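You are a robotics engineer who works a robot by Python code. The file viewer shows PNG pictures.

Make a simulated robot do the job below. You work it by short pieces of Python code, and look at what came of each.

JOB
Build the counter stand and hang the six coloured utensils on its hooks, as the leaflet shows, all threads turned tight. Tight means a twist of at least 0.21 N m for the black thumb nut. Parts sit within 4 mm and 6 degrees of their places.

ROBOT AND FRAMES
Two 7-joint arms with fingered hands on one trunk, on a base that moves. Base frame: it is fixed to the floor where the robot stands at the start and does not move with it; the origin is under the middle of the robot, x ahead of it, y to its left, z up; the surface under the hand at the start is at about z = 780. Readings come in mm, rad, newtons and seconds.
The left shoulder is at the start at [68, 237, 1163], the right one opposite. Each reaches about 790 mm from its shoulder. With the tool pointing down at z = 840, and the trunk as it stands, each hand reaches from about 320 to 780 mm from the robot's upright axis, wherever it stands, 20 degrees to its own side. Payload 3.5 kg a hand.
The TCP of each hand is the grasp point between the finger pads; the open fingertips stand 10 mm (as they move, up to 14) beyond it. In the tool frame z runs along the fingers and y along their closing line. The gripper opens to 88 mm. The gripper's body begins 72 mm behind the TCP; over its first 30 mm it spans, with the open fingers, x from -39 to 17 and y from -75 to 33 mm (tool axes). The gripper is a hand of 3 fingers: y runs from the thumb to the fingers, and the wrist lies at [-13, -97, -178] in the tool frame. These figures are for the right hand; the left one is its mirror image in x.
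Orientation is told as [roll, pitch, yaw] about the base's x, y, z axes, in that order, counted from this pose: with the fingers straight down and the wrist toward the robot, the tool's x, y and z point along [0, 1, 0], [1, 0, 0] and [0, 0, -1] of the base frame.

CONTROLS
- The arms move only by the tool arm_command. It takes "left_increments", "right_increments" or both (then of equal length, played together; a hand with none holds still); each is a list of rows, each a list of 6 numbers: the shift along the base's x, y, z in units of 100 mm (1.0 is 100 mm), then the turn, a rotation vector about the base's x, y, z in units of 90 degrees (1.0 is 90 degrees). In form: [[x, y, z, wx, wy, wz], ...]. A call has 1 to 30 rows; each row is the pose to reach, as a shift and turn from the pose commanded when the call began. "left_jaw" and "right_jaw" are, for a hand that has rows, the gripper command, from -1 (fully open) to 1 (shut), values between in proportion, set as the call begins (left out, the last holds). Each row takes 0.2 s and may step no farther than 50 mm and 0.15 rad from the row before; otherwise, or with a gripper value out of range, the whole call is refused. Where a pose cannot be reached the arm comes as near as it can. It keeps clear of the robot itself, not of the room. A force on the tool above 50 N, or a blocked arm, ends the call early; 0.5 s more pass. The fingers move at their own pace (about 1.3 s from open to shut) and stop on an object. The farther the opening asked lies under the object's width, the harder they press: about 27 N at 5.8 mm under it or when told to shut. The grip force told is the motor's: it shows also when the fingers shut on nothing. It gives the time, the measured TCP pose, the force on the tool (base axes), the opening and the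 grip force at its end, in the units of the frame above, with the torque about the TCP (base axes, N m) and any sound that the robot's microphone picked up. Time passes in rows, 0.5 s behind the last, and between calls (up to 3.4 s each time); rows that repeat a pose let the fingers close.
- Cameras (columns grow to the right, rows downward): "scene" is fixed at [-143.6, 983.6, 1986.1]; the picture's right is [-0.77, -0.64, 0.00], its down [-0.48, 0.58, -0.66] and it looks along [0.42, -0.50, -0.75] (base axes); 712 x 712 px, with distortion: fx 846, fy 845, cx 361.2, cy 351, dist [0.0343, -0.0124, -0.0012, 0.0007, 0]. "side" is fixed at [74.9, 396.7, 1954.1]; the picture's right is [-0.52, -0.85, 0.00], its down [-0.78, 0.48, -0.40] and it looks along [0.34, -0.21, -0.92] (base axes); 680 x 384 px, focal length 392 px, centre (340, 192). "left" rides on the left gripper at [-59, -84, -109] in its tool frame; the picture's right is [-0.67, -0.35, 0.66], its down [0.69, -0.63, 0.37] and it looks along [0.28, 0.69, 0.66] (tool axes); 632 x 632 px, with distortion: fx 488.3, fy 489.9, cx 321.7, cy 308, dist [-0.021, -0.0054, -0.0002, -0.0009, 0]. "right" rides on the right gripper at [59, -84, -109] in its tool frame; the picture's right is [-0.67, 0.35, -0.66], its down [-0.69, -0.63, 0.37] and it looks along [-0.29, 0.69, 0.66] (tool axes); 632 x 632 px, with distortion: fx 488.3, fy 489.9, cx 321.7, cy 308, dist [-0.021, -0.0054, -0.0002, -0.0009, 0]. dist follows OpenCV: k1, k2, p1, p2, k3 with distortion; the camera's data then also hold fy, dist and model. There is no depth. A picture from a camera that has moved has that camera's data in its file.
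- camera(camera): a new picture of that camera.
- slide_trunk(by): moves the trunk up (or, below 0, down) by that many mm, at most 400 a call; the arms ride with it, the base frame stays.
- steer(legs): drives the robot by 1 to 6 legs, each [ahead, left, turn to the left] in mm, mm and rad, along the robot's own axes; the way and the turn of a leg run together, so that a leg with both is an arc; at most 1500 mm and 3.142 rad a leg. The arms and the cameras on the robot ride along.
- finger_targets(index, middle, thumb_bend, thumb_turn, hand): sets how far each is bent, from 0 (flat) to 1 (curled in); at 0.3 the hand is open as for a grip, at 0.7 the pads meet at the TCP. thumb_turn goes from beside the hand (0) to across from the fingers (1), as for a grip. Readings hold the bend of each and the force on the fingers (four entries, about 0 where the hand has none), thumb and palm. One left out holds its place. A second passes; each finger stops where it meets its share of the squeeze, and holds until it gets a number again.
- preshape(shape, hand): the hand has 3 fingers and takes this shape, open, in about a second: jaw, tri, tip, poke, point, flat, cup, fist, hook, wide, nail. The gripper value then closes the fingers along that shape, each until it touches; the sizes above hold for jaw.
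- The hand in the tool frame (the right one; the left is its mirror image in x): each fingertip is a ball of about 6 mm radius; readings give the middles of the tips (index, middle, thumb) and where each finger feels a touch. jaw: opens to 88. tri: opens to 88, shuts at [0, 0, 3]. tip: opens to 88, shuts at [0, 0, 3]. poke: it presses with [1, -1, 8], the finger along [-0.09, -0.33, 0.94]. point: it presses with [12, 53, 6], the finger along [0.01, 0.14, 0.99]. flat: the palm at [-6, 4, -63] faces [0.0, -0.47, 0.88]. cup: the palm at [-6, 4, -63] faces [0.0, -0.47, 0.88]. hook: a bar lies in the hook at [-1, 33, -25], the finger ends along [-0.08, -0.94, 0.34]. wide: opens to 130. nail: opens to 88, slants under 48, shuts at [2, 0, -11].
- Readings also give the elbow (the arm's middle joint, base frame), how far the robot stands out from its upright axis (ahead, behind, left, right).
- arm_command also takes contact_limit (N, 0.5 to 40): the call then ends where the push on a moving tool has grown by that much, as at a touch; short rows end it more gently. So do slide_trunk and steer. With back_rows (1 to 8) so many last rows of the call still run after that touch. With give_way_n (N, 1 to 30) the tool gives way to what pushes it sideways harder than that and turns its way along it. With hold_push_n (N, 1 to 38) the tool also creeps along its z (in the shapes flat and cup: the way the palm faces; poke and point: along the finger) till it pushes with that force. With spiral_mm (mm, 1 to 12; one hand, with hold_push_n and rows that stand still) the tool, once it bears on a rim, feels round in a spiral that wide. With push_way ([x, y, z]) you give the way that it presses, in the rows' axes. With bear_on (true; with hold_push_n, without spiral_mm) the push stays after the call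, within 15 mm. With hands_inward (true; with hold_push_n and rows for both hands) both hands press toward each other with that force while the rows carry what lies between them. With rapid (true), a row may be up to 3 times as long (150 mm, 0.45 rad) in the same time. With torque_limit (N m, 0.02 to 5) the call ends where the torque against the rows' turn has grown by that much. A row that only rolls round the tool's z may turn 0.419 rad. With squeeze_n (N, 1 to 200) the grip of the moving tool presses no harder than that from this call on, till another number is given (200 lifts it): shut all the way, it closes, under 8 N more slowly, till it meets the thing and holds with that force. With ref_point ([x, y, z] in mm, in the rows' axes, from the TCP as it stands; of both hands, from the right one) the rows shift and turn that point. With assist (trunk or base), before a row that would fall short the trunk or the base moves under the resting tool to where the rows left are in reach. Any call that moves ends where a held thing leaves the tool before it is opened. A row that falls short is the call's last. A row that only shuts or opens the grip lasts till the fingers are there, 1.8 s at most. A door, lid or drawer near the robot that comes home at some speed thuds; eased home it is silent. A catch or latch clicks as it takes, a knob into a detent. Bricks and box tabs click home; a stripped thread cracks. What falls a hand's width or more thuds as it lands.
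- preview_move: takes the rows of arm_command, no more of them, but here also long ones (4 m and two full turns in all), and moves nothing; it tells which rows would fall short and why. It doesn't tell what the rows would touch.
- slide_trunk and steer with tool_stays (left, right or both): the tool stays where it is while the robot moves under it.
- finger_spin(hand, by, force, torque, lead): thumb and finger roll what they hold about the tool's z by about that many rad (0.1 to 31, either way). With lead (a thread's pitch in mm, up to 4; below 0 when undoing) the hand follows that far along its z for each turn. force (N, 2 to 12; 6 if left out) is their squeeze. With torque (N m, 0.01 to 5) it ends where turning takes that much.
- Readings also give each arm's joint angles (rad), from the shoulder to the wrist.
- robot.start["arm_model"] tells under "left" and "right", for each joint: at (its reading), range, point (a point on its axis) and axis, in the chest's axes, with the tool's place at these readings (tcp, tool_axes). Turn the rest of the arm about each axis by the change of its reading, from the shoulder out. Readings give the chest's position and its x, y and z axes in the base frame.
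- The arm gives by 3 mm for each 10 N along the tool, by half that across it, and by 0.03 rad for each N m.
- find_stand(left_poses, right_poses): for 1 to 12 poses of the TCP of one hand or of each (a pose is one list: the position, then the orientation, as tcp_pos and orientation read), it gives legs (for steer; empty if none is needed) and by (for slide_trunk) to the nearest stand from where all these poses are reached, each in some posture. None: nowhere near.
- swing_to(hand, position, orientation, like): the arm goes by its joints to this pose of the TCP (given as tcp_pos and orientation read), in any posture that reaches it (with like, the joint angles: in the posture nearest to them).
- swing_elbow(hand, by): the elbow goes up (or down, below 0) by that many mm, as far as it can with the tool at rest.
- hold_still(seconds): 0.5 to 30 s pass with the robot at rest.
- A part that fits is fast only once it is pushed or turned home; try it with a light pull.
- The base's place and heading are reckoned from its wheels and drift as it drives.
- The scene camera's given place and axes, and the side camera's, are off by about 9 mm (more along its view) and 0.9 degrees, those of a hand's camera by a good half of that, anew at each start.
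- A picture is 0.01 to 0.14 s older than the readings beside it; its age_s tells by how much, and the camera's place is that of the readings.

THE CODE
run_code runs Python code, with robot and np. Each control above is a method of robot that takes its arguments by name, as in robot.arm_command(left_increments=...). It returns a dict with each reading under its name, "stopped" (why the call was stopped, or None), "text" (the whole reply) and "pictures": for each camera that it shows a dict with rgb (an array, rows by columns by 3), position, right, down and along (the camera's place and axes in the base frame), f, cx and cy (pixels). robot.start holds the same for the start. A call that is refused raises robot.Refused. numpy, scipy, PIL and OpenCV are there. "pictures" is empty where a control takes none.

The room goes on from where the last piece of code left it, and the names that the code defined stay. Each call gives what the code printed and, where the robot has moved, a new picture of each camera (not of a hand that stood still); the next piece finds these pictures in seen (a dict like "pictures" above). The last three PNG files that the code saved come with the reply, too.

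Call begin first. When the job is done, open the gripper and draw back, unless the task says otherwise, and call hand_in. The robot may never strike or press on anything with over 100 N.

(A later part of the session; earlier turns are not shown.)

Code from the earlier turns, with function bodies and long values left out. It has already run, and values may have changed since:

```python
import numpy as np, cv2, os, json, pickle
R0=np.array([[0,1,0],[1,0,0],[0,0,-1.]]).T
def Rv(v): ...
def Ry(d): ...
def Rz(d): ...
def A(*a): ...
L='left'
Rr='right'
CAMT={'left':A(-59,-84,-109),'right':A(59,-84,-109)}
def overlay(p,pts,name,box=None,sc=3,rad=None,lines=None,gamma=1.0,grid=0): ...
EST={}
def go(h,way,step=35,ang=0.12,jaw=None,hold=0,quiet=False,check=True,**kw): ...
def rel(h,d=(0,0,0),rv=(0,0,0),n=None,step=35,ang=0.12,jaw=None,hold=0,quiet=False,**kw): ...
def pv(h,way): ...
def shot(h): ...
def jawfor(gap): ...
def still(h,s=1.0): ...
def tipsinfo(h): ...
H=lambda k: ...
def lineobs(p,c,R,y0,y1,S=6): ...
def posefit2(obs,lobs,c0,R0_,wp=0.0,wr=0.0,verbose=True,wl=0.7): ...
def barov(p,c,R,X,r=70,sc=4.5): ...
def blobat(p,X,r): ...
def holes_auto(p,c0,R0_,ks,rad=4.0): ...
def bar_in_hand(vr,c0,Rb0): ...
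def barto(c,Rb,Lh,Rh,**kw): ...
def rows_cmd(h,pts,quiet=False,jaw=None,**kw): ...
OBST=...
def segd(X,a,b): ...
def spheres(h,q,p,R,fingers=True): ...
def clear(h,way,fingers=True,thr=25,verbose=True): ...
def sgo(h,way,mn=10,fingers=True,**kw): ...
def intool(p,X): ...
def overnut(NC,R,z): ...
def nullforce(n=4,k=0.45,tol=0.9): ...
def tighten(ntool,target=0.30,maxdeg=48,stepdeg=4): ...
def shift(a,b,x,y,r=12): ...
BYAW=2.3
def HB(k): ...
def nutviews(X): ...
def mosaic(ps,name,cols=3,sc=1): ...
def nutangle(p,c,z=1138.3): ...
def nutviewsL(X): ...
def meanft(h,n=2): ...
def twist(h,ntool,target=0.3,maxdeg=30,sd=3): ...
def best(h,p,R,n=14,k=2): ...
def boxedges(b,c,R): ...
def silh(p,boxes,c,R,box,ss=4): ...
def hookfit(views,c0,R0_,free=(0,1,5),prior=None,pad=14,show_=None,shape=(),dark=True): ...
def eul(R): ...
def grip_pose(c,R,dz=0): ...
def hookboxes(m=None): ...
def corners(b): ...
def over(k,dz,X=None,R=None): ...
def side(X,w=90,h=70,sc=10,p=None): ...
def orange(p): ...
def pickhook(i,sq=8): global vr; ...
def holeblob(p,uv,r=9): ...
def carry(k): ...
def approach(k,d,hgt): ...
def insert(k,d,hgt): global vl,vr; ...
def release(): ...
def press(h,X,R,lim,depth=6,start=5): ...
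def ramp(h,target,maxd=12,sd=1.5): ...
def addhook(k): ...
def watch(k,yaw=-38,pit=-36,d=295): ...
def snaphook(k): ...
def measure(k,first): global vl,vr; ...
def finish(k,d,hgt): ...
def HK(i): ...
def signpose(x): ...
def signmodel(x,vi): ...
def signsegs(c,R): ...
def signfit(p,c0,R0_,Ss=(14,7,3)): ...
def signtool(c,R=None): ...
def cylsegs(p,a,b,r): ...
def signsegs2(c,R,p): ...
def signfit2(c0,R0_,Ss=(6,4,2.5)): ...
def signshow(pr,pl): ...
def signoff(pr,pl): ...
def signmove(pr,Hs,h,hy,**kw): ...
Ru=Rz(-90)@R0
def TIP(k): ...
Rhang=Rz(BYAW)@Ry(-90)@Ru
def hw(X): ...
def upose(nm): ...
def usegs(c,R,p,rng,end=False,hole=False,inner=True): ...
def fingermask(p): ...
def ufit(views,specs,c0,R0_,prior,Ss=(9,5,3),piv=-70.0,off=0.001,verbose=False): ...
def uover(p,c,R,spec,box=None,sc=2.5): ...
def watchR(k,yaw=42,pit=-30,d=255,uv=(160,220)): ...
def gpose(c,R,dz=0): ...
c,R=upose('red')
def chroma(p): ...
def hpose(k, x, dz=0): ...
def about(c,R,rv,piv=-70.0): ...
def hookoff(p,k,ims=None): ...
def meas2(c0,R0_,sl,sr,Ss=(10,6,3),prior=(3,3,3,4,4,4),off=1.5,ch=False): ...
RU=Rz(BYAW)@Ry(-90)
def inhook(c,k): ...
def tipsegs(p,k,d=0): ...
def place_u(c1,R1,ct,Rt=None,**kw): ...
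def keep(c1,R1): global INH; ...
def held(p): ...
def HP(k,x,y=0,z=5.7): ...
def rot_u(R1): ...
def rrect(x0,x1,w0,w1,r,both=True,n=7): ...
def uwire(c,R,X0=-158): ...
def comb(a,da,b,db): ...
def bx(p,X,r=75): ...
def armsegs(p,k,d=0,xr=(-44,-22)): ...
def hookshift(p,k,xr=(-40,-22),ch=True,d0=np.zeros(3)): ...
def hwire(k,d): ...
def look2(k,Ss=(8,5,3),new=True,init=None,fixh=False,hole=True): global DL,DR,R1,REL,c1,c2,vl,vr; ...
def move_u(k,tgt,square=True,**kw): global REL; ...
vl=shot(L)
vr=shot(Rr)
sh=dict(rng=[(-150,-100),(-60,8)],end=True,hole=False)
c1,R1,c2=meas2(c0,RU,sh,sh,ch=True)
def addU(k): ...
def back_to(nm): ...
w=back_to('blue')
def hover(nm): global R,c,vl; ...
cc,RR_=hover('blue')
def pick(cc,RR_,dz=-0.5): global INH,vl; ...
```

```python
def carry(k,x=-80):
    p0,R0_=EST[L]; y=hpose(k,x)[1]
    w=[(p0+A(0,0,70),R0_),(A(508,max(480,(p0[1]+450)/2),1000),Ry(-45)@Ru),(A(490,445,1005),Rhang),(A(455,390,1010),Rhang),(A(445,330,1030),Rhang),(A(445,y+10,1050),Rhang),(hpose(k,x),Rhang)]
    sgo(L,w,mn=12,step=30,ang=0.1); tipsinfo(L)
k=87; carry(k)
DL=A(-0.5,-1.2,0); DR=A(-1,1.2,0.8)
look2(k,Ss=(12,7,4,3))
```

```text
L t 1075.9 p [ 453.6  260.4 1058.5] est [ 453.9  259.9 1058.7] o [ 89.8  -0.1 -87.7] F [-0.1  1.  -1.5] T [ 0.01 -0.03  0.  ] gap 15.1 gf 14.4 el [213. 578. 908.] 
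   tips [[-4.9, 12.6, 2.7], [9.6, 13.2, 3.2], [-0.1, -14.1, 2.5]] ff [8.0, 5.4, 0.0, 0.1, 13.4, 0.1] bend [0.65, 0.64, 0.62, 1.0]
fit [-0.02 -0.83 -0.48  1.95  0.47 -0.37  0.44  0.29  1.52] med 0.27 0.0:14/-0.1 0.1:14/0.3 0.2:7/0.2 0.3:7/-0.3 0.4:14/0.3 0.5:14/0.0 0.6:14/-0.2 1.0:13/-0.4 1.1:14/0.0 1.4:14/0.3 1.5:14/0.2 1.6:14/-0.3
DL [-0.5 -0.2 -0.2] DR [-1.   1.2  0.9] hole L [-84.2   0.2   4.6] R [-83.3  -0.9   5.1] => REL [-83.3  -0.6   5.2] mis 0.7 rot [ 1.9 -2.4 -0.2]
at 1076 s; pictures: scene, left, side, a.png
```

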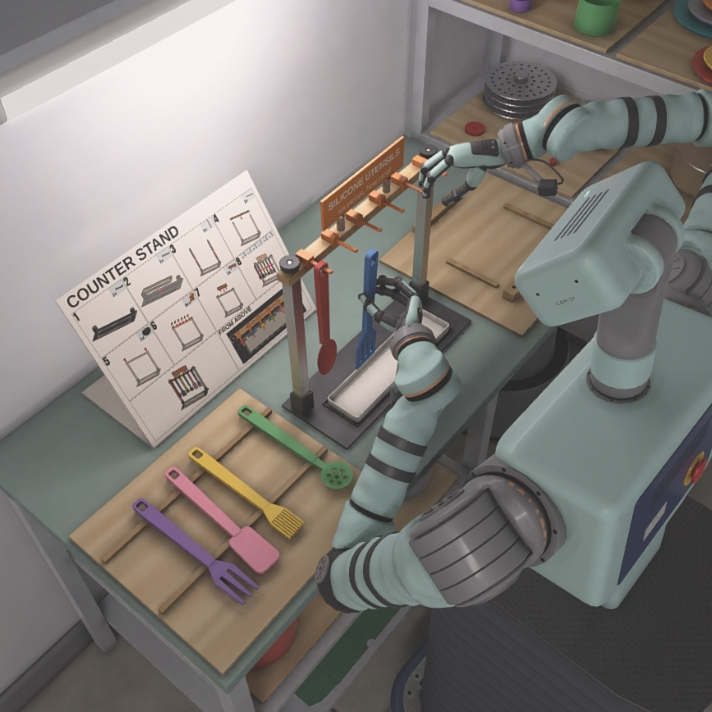

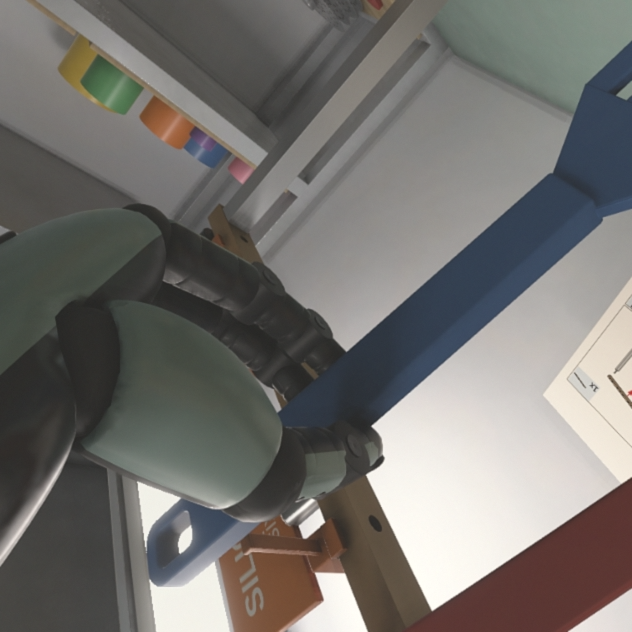

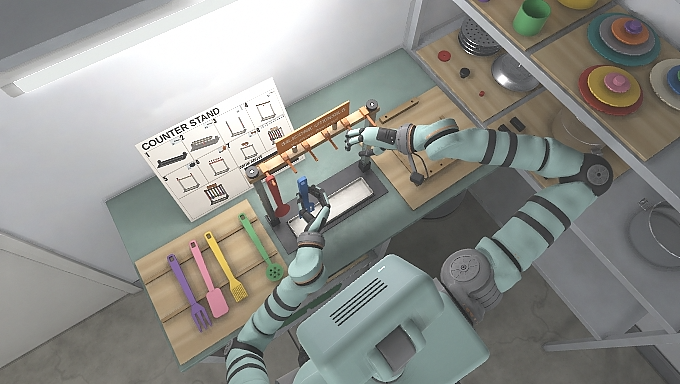

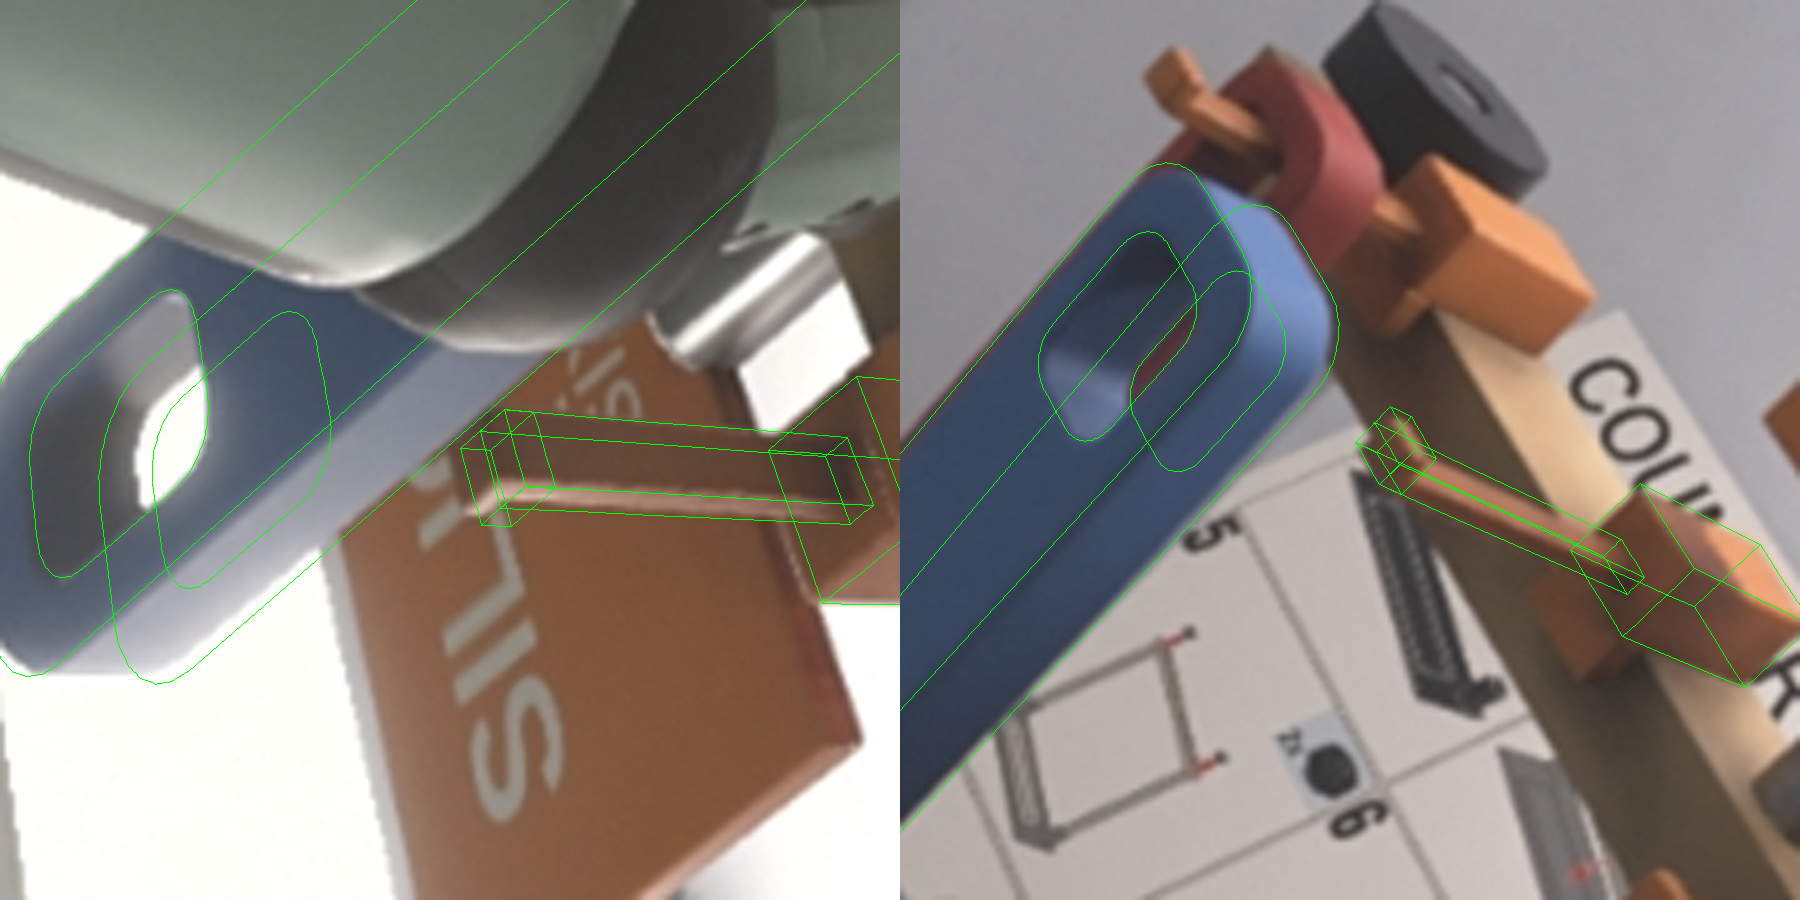

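```python
move_u(k,(-65.5,0,5.9),n=3)
look2(k,Ss=(6,4,3),fixh=True)
```

```text
L t 1076.9 p [ 468.3  260.7 1059.1] est [ 468.7  260.8 1059.3] o [ 87.6  -0.1 -89.8] F [-0.3  0.2 -0.3] T [ 0.02 -0.01  0.02] gap 14.2 gf 13.8 el [230. 584. 914.] 
fit [ 0.63 -0.18 -0.42 -0.26  0.1   0.31 -0.59  1.93  0.83] med 0.27 0.0:14/-0.1 0.1:14/0.2 0.2:8/0.4 0.3:13/-0.3 0.4:14/-0.0 0.5:14/-0.1 0.6:14/-0.0 1.0:13/-0.3 1.1:14/-0.2 1.2:2/0.8 1.4:14/0.3 1.5:14/0.5 1.6:3/-0.3
DL [-0.5 -0.2 -0.2] DR [-1.   1.2  0.9] hole L [-66.    0.6   6. ] R [-66.    1.2   5.7] => REL [-66.2   0.9   5.8] mis -0.2 rot [-0.4 -0.   0.1]
at 1077 s; pictures: scene, left, side, a.png
```

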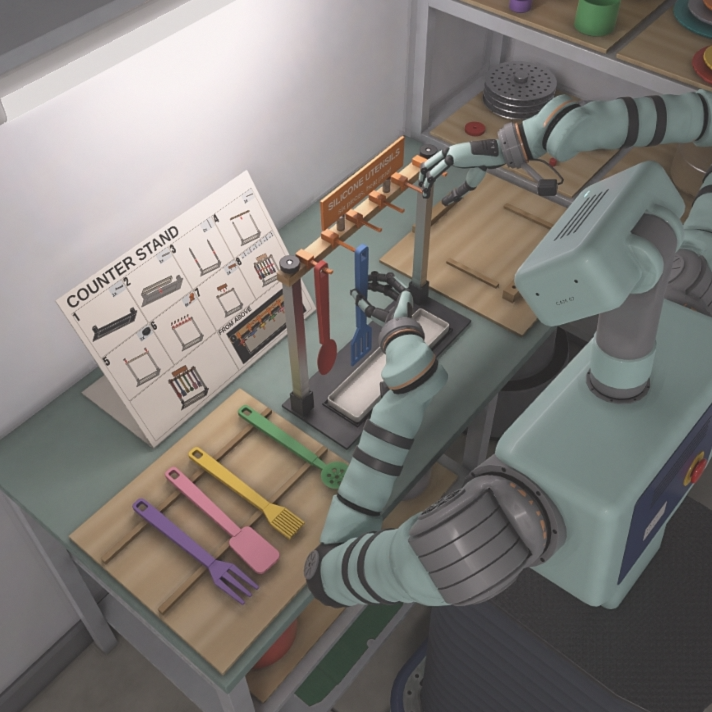

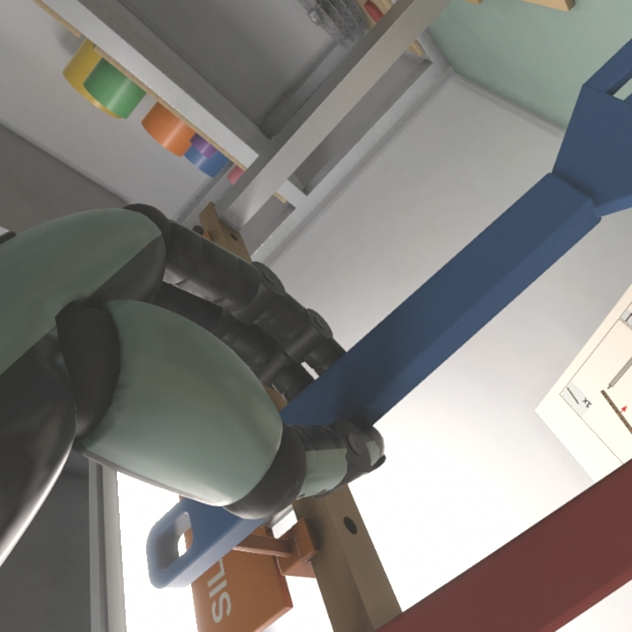

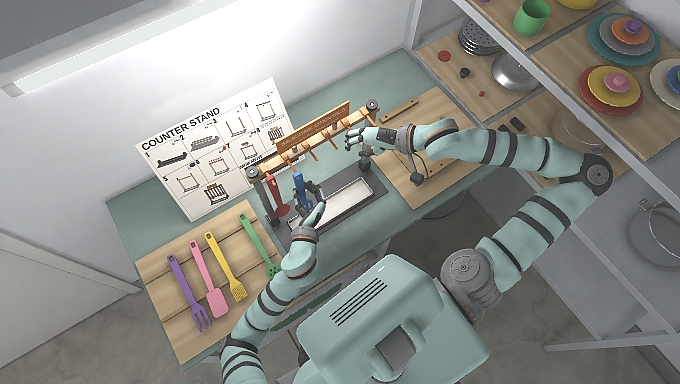

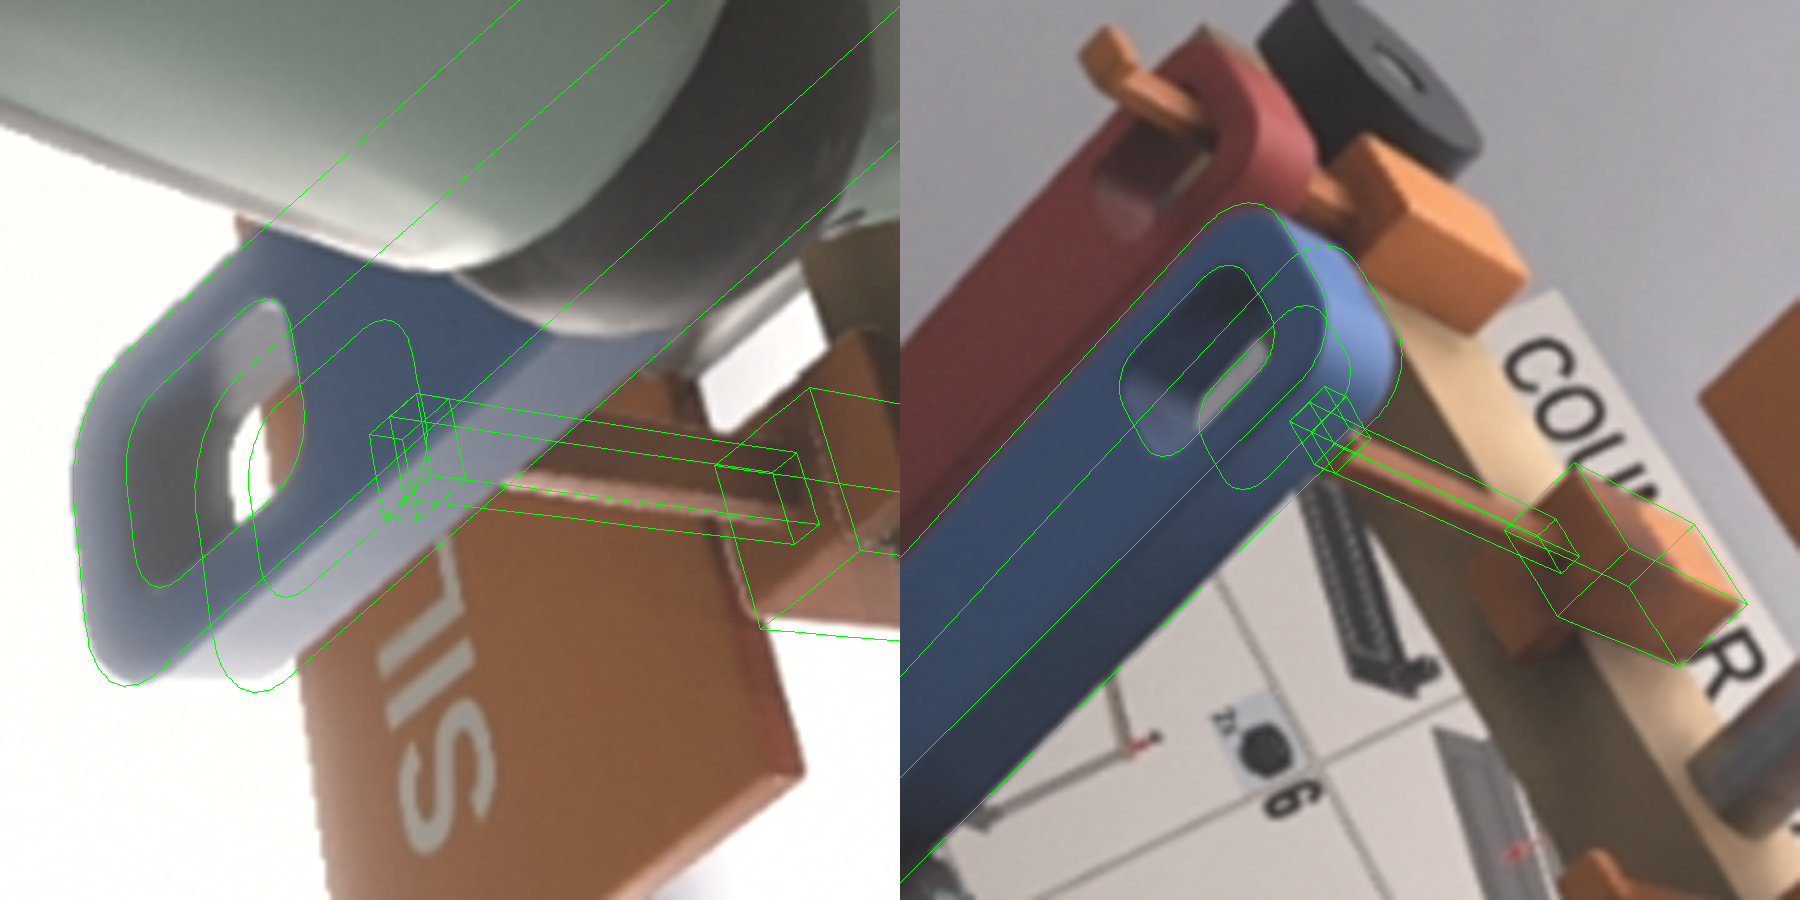

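```python
REL=A(-65.8,1.3,5.8); DL=A(-1,-1.3,-0.5)
move_u(k,(-63,0,5.9),square=False,n=1,quiet=True)
r=move_u(k,(-46,0,5.9),square=False,n=7,contact_limit=2)
if not r['stopped']: r=move_u(k,(-35.3,0,2.5),square=False,n=4,contact_limit=2)
look2(k,Ss=(5,3),fixh=True,hole=False)
```

```text
L t 1079.3 p [ 488.6  259.5 1059. ] est [ 488.1  260.2 1059.2] o [ 87.7  -0.1 -89.7] F [ 1.  -0.5 -0.6] T [-0.02  0.02 -0.02] gap 13.0 gf 14.3 el [240. 587. 924.] 
 L t 1080.5 p [ 500.2  259.7 1055.6] est [ 499.1  260.4 1055.7] o [ 87.6  -0.1 -89.7] F [ 0.1  0.1 -0.7] T [ 0.03  0.02 -0.05] gap 13.7 gf 13.7 el [246. 593. 929.] 
fit [ 0.72 -0.82 -0.91 -2.55 -0.25  1.53  0.36  3.03 -0.82] med 0.19 0.0:14/-0.2 0.1:14/0.2 0.2:9/0.5 0.3:12/-0.6 0.4:14/-0.1 1.0:8/-0.0 1.1:14/0.1 1.2:9/-0.4 1.3:5/0.1 1.4:14/0.1
DL [-1.  -1.3 -0.5] DR [-1.   1.2  0.9] hole L [-34.    0.4   3.7] R [-33.6   0.9   1.5] => REL [-34.6   0.6   2.4] mis 1.2 rot [-2.9 -0.3  1.6]
at 1081 s; pictures: scene, left, side, a.png
```

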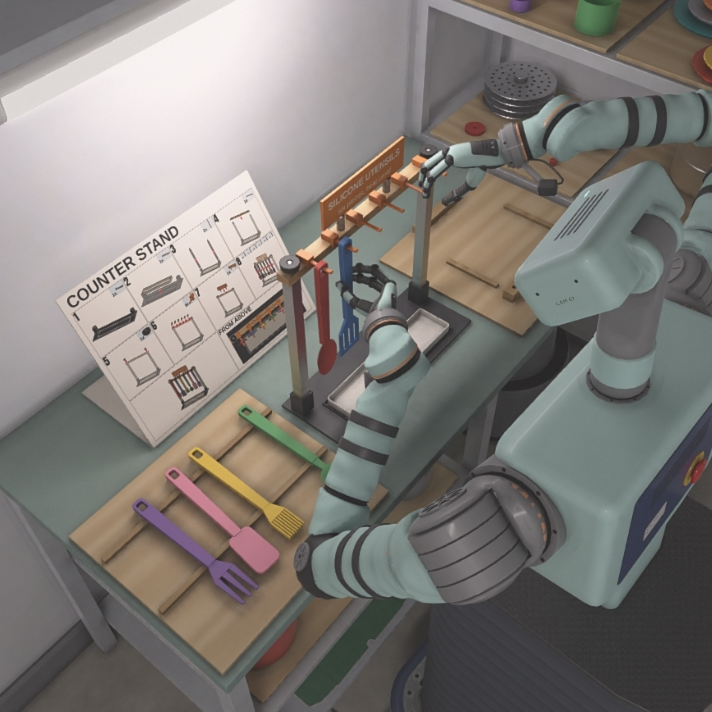

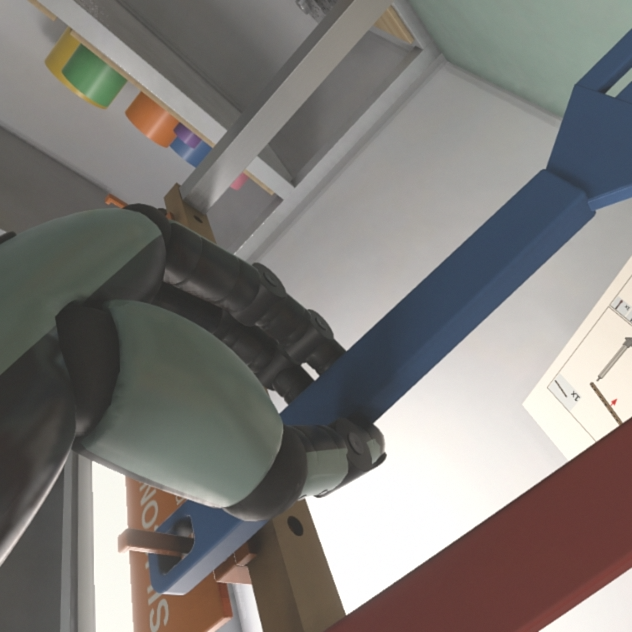

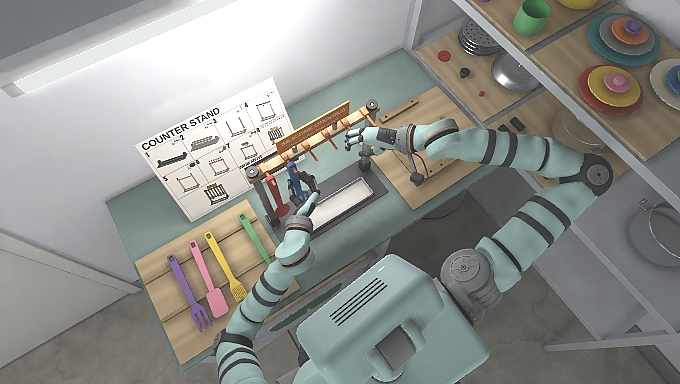

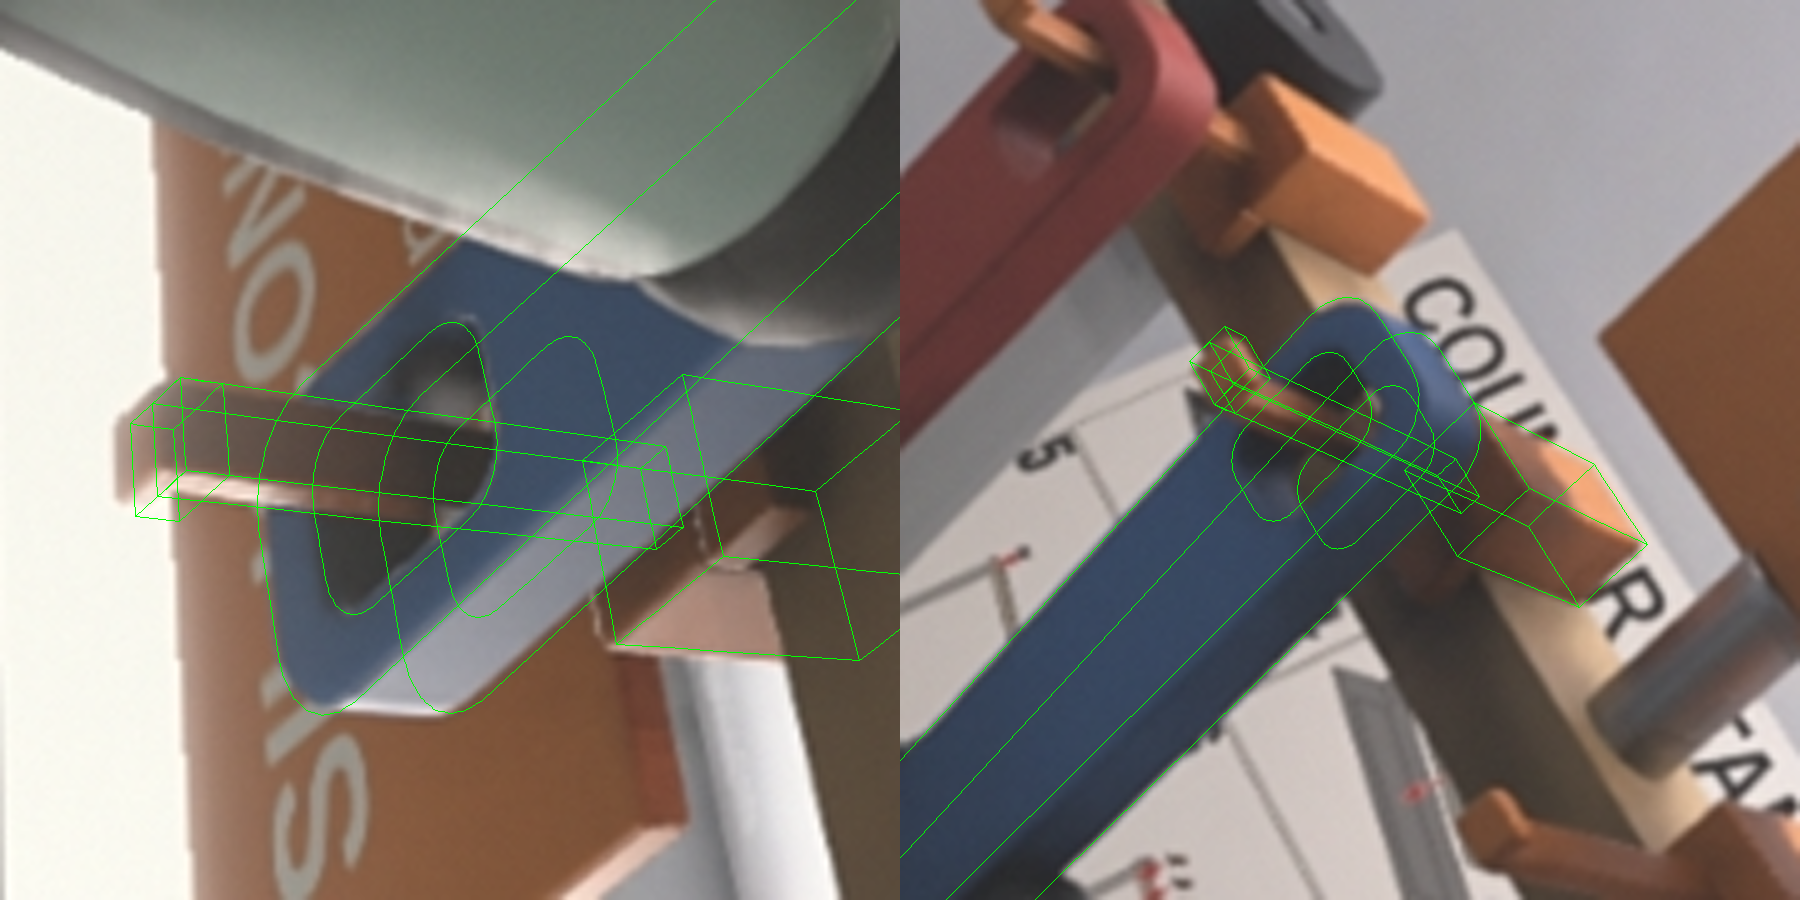

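```python
def setdown(k,dx=0,dy=0,rv=(0,0,0),z=2.5):
    global vl,vr,c1,R1,c2
    a=c1-vl['tcp']; rvb=RU@np.array(rv,float)
    d=Rz(BYAW)@A(dx,dy,-(z+1.3))+a-Rv(np.radians(rvb))@a
    r=rel(L,d,rvb,n=3,contact_limit=1.5)
    if not r['stopped']: r=rel(L,(0,0,-3.5),n=7,contact_limit=1.2)
    print('F',meanft(L,2)[0])
    look2(k,Ss=(5,3),fixh=True,hole=False)
def release(k):
    global vl,vr,c1,R1,c2
    rel(L,(0,0,0.4),n=1,quiet=True)
    rel(L,(0,0,0),n=1,jaw=jawfor(36),hold=4,quiet=True)
    rel(L,Rz(BYAW)@A(-32,0,0),n=5,contact_limit=2)
    still(L,2)
    vl=shot(L); vr=shot(Rr)
    c1,R1,c2=meas2(HP(k,-35.3,0,-2.85),RU,sh,sh,ch=True)
    print('hung',inhook(c1-DL,k).round(1),inhook(c2-DR,k).round(1),rot_u(R1).round(1))
    mosaic([overlay(vl,[],None,box=(0,0,632,632),sc=1.42,lines=uwire(c1,R1)+hwire(k,DL)),overlay(vr,[],None,box=bx(vr,c1,90),sc=5,lines=uwire(c2,R1)+hwire(k,DR))],'b.png',2)
    addU(k)
setdown(k,dx=-0.9,dy=-0.5,rv=(1.5,0,-1.4))
```

```text
L t 1081.4 p [ 497.5  260.5 1052.7] est [ 498.   261.2 1052.1] o [ 87.3   1.1 -88.3] F [ 0.1  0.1 -0.8] T [ 0.    0.   -0.01] gap 13.7 gf 13.7 el [240. 586. 923.] 
 L t 1082.8 p [ 498.5  261.3 1050.5] est [ 498.5  261.3 1050.5] o [ 87.3   1.1 -88.3] F [ 0.8 -0.3 -0.9] T [0.01 0.02 0.  ] gap 13.7 gf 13.8 el [239. 585. 925.] STOP: stopped in row 5 (left hand): the force on the tool changed by as much as was asked; the commanded pose now lies on the row's line, as far along as th
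F [ 0.   -0.1   0.05]
fit [ 0.32  0.12  0.03 -0.69 -0.35 -0.2  -0.56  2.18 -0.94] med 0.2 0.0:14/-0.2 0.1:14/0.2 0.2:9/0.3 0.3:12/-0.5 0.4:11/0.0 1.0:11/0.0 1.1:12/-0.0 1.2:7/-0.3 1.3:4/0.1 1.4:14/-0.1
DL [-1.  -1.3 -0.5] DR [-1.   1.2  0.9] hole L [-35.3   0.4  -1.4] R [-35.9   0.2  -3.8] => REL [-36.1   0.6  -3.1] mis 1.6 rot [-2.1 -0.4  0.2]
at 1084 s; pictures: scene, left, side, a.png
```

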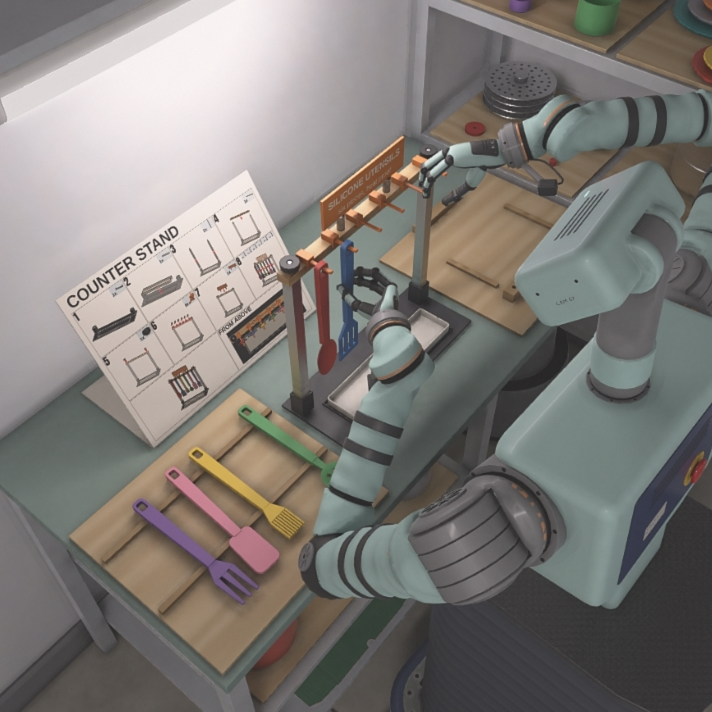

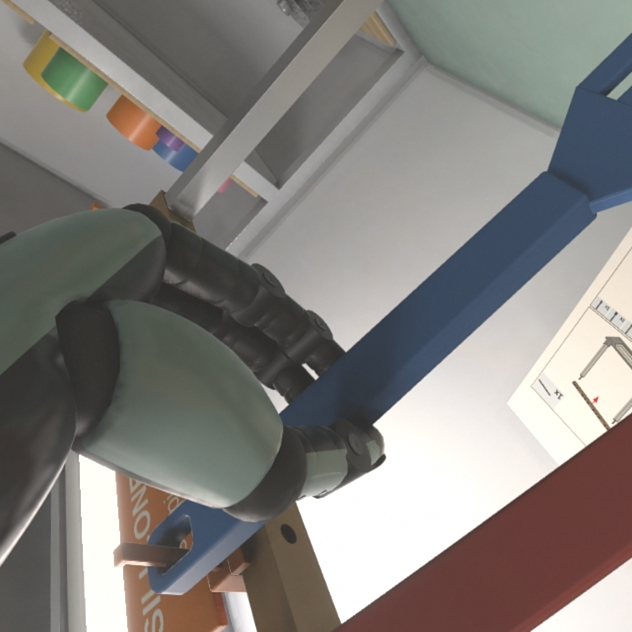

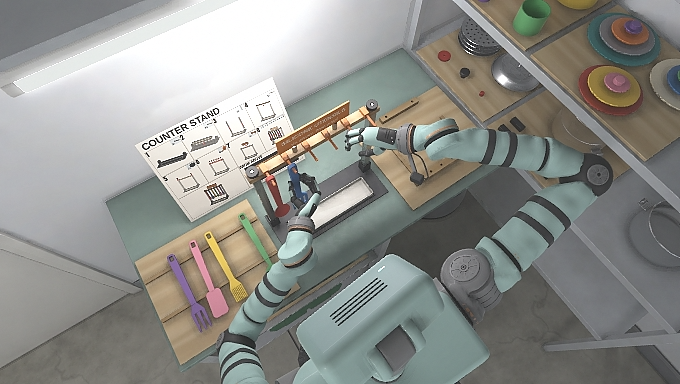

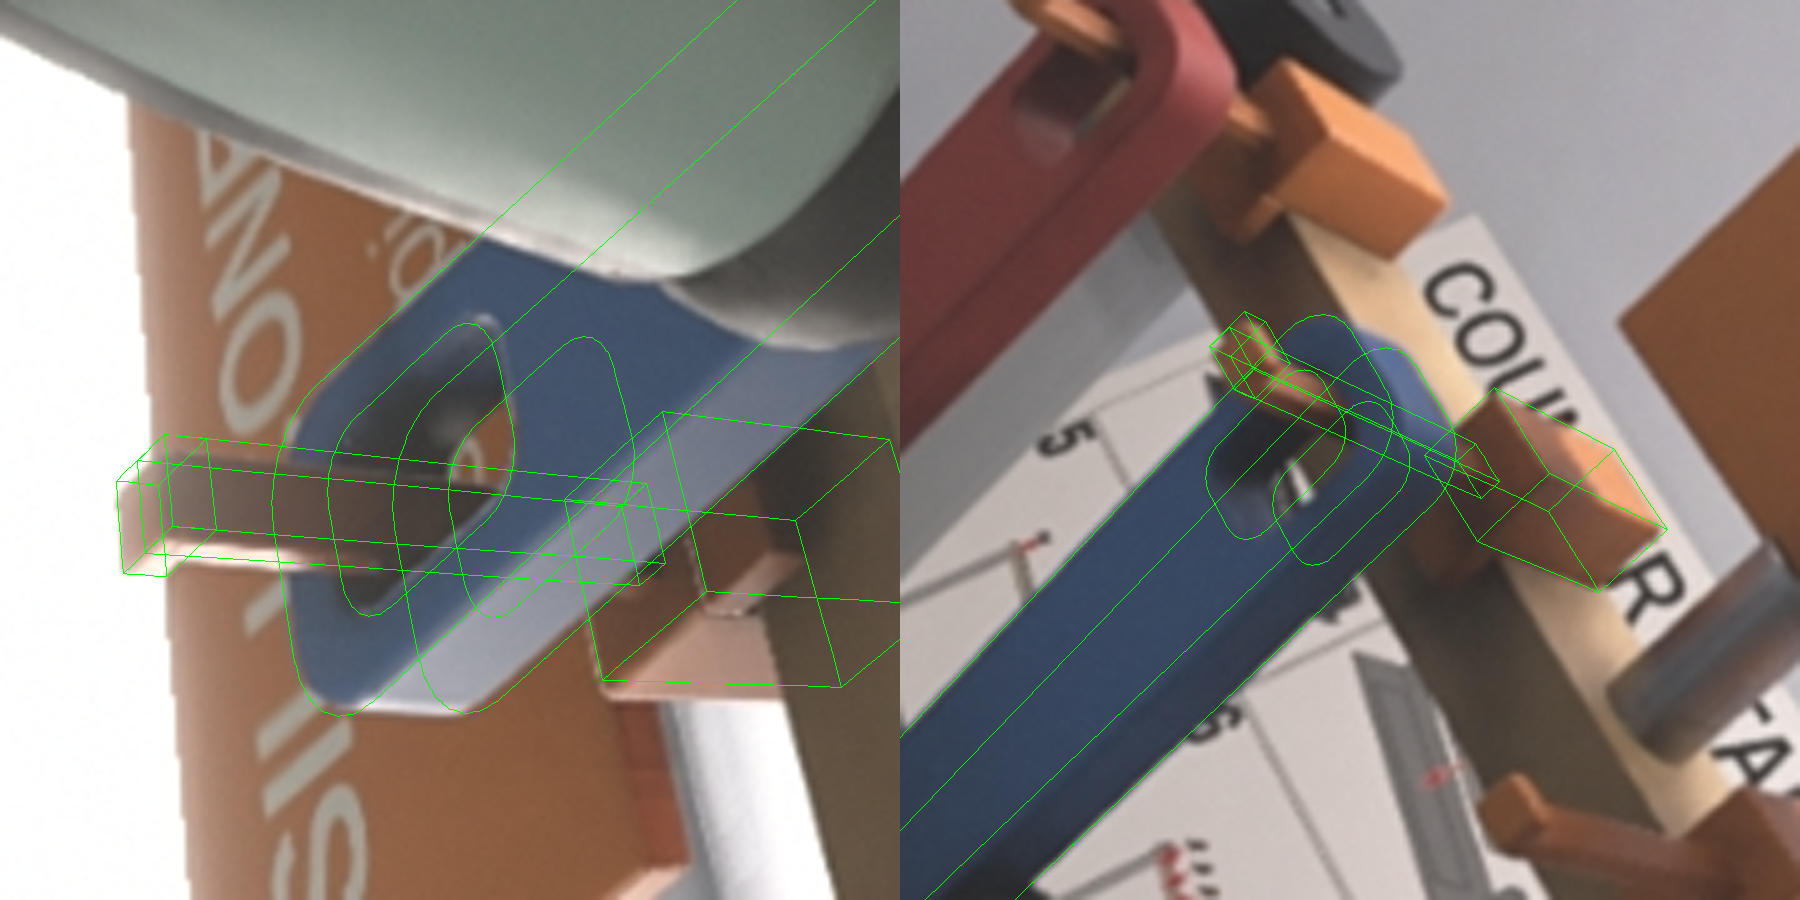

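```python
rel(L,(0,0,-0.4),n=1,quiet=True)
release(k)
```

```text
L t 1088.4 p [ 465.5  258.7 1052. ] est [ 466.2  259.7 1050.9] o [ 87.3   1.1 -88.3] F [-0.1  0.2  0. ] T [ 0.02 -0.03  0.03] gap 34.7 gf 0.2 el [231. 580. 912.] 
still L t 1090.4 p [ 465.7  258.9 1051.9] est [ 466.2  259.7 1050.9] o [ 87.3   1.1 -88.3] F [-0.2  0.3 -0.1] T [ 0.01 -0.03  0.01] gap 34.7 gf 0.1 el [231. 580. 912.] 
fit [ 0.39 -0.77  2.65 -3.76  0.1  -0.07 -0.52  2.04 -0.19] med 0.09 0.0:14/-0.1 0.1:14/0.1 0.2:4/0.4 0.3:7/-0.6 0.4:10/0.0 1.0:12/-0.0 1.1:2/-0.2 1.2:13/0.0 1.3:13/0.0 1.4:14/0.0
hung [-36.8   0.4  -2. ] [-37.3   0.   -3.5] [-3.8  0.1 -0.1]
at 1090 s; pictures: scene, left, side, b.png
```

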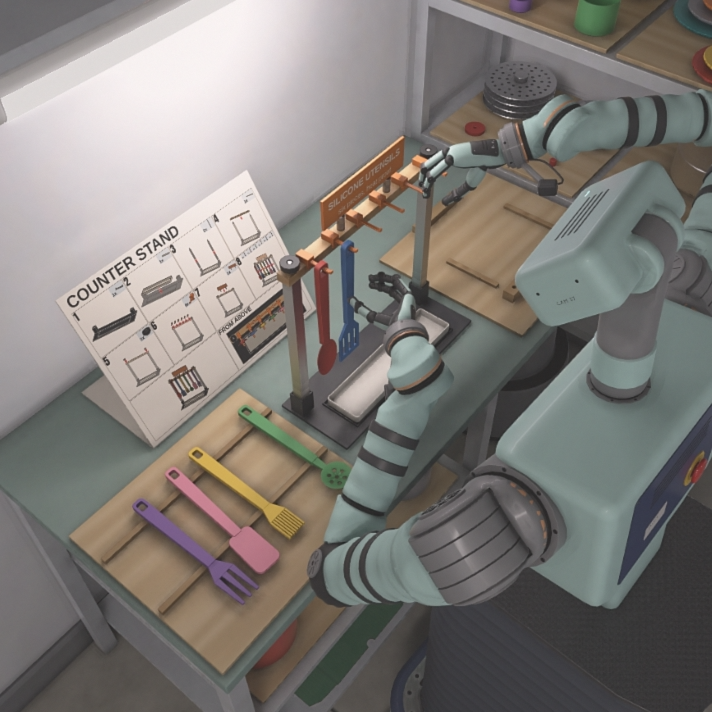

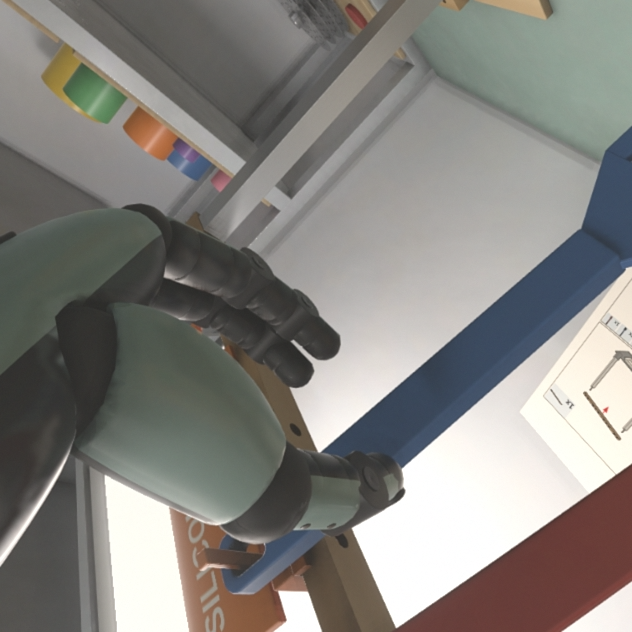

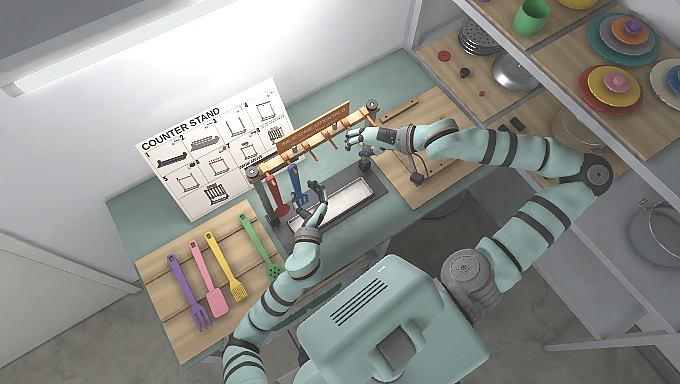

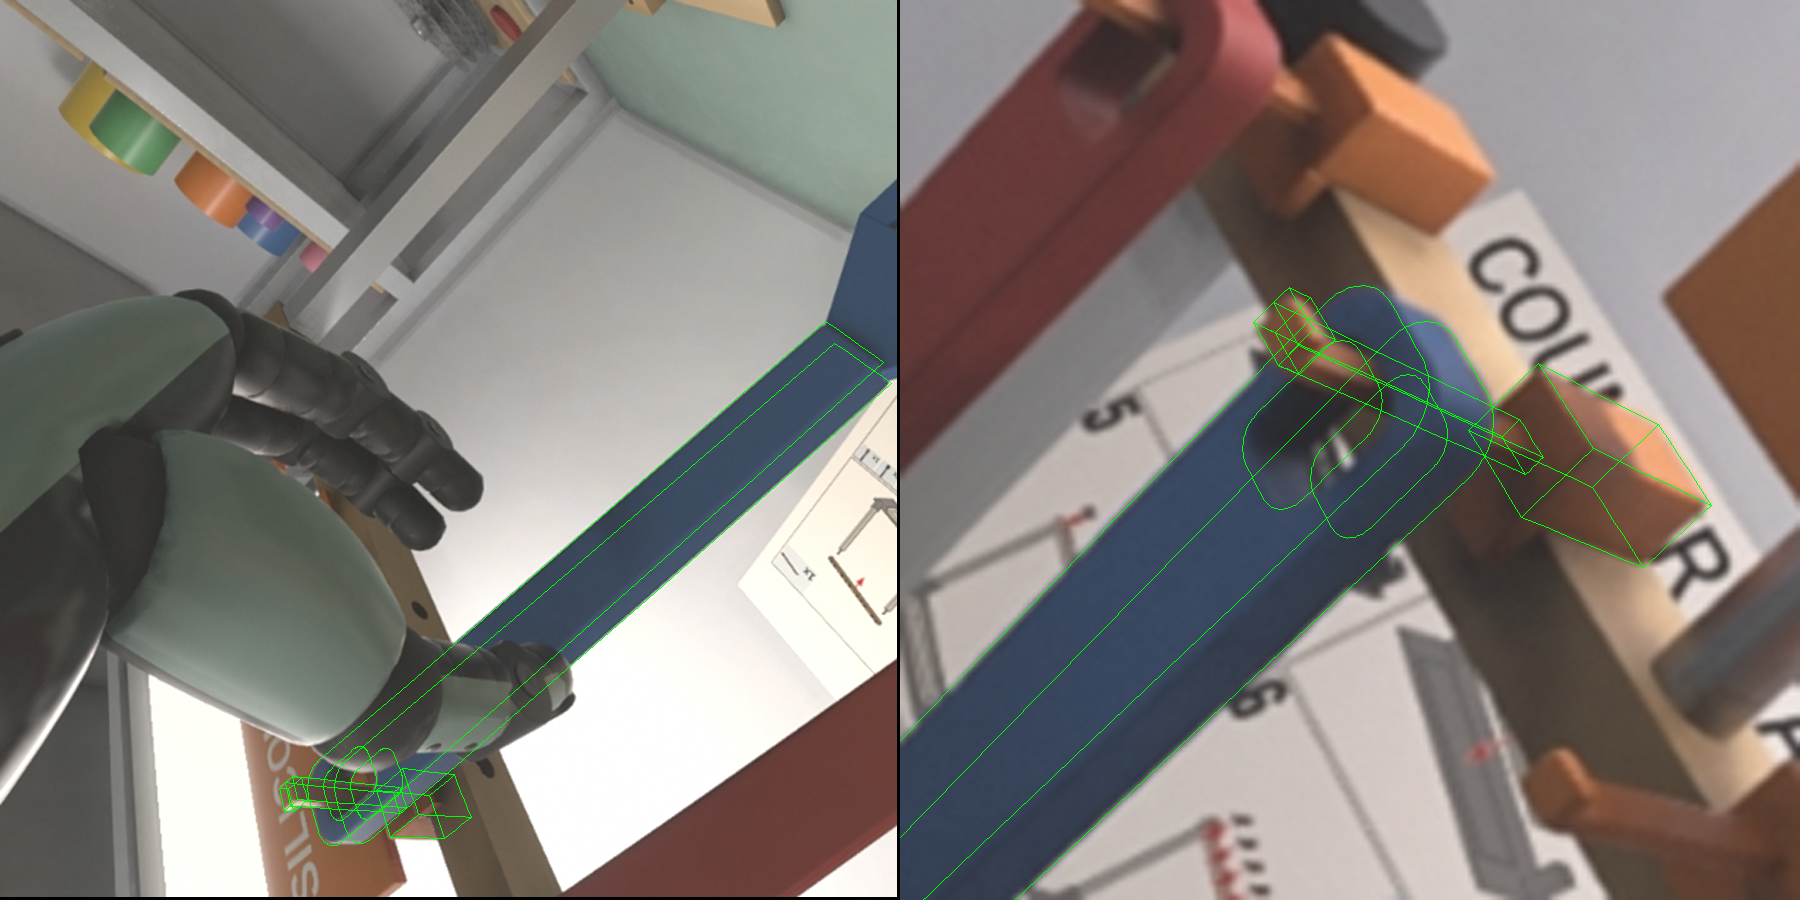

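```python
def toppose(k,yaw,pit=25,h=215,x=-40):
    Rw=Rz(yaw)@Ry(pit)@R0; return HP(k,x,0,10+h)-Rw@CAMT[Rr],Rw
for yaw in(20,0,-20,-40):
  for pit in(15,25):
    pw,Rw=toppose(116,yaw,pit,h=235)
    w=[(A(430,130,1240),Rz(30)@Ry(-15)@R0),(A(440,160,1260),Rw),(pw,Rw)]
    print(yaw,pit,pw.round(),pv(Rr,w)[:150].replace('\n',' '),clear(Rr,w))
```

```text
20 15 [ 565.  253. 1242.] every row is in reach right fingertips at the last pose, as now bent (base frame): [[578.0, 262.0, 1235.0], [583.0, 248.0, 1235.0], [549.0, 246.0, 124 27
   clear right {'sign2': (16, 'tip', [527.0, 231.0, 1239.0])}
20 25 [ 544.  245. 1234.] every row is in reach right fingertips at the last pose, as now bent (base frame): [[555.0, 253.0, 1225.0], [560.0, 239.0, 1225.0], [528.0, 238.0, 124 16
0 15 [ 548.  231. 1242.] every row is in reach right fingertips at the last pose, as now bent (base frame): [[563.0, 235.0, 1235.0], [563.0, 220.0, 1235.0], [531.0, 230.0, 124 26
   clear right {'sign2': (12, 'tip', [525.0, 231.0, 1234.0])}
0 25 [ 525.  231. 1234.] every row is in reach right fingertips at the last pose, as now bent (base frame): [[539.0, 235.0, 1225.0], [539.0, 220.0, 1225.0], [509.0, 230.0, 124 12
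   clear right {'sign2': (22, 'tip', [525.0, 217.0, 1242.0])}
-20 15 [ 525.  217. 1242.] every row is in reach right fingertips at the last pose, as now bent (base frame): [[541.0, 215.0, 1235.0], [536.0, 201.0, 1235.0], [508.0, 221.0, 124 22
   clear right {'sign2': (17, 'tip', [503.0, 225.0, 1234.0])}
-20 25 [ 503.  225. 1234.] every row is in reach right fingertips at the last pose, as now bent (base frame): [[518.0, 223.0, 1225.0], [513.0, 209.0, 1225.0], [488.0, 229.0, 124 17
-40 15 [ 498.  211. 1242.] every row is in reach right fingertips at the last pose, as now bent (base frame): [[513.0, 203.0, 1235.0], [503.0, 192.0, 1235.0], [484.0, 221.0, 124 29
-40 25 [ 480.  226. 1234.] every row is in reach right fingertips at the last pose, as now bent (base frame): [[494.0, 219.0, 1225.0], [484.0, 208.0, 1225.0], [467.0, 235.0, 124 32
at 1090 s; pictures: scene, side
```

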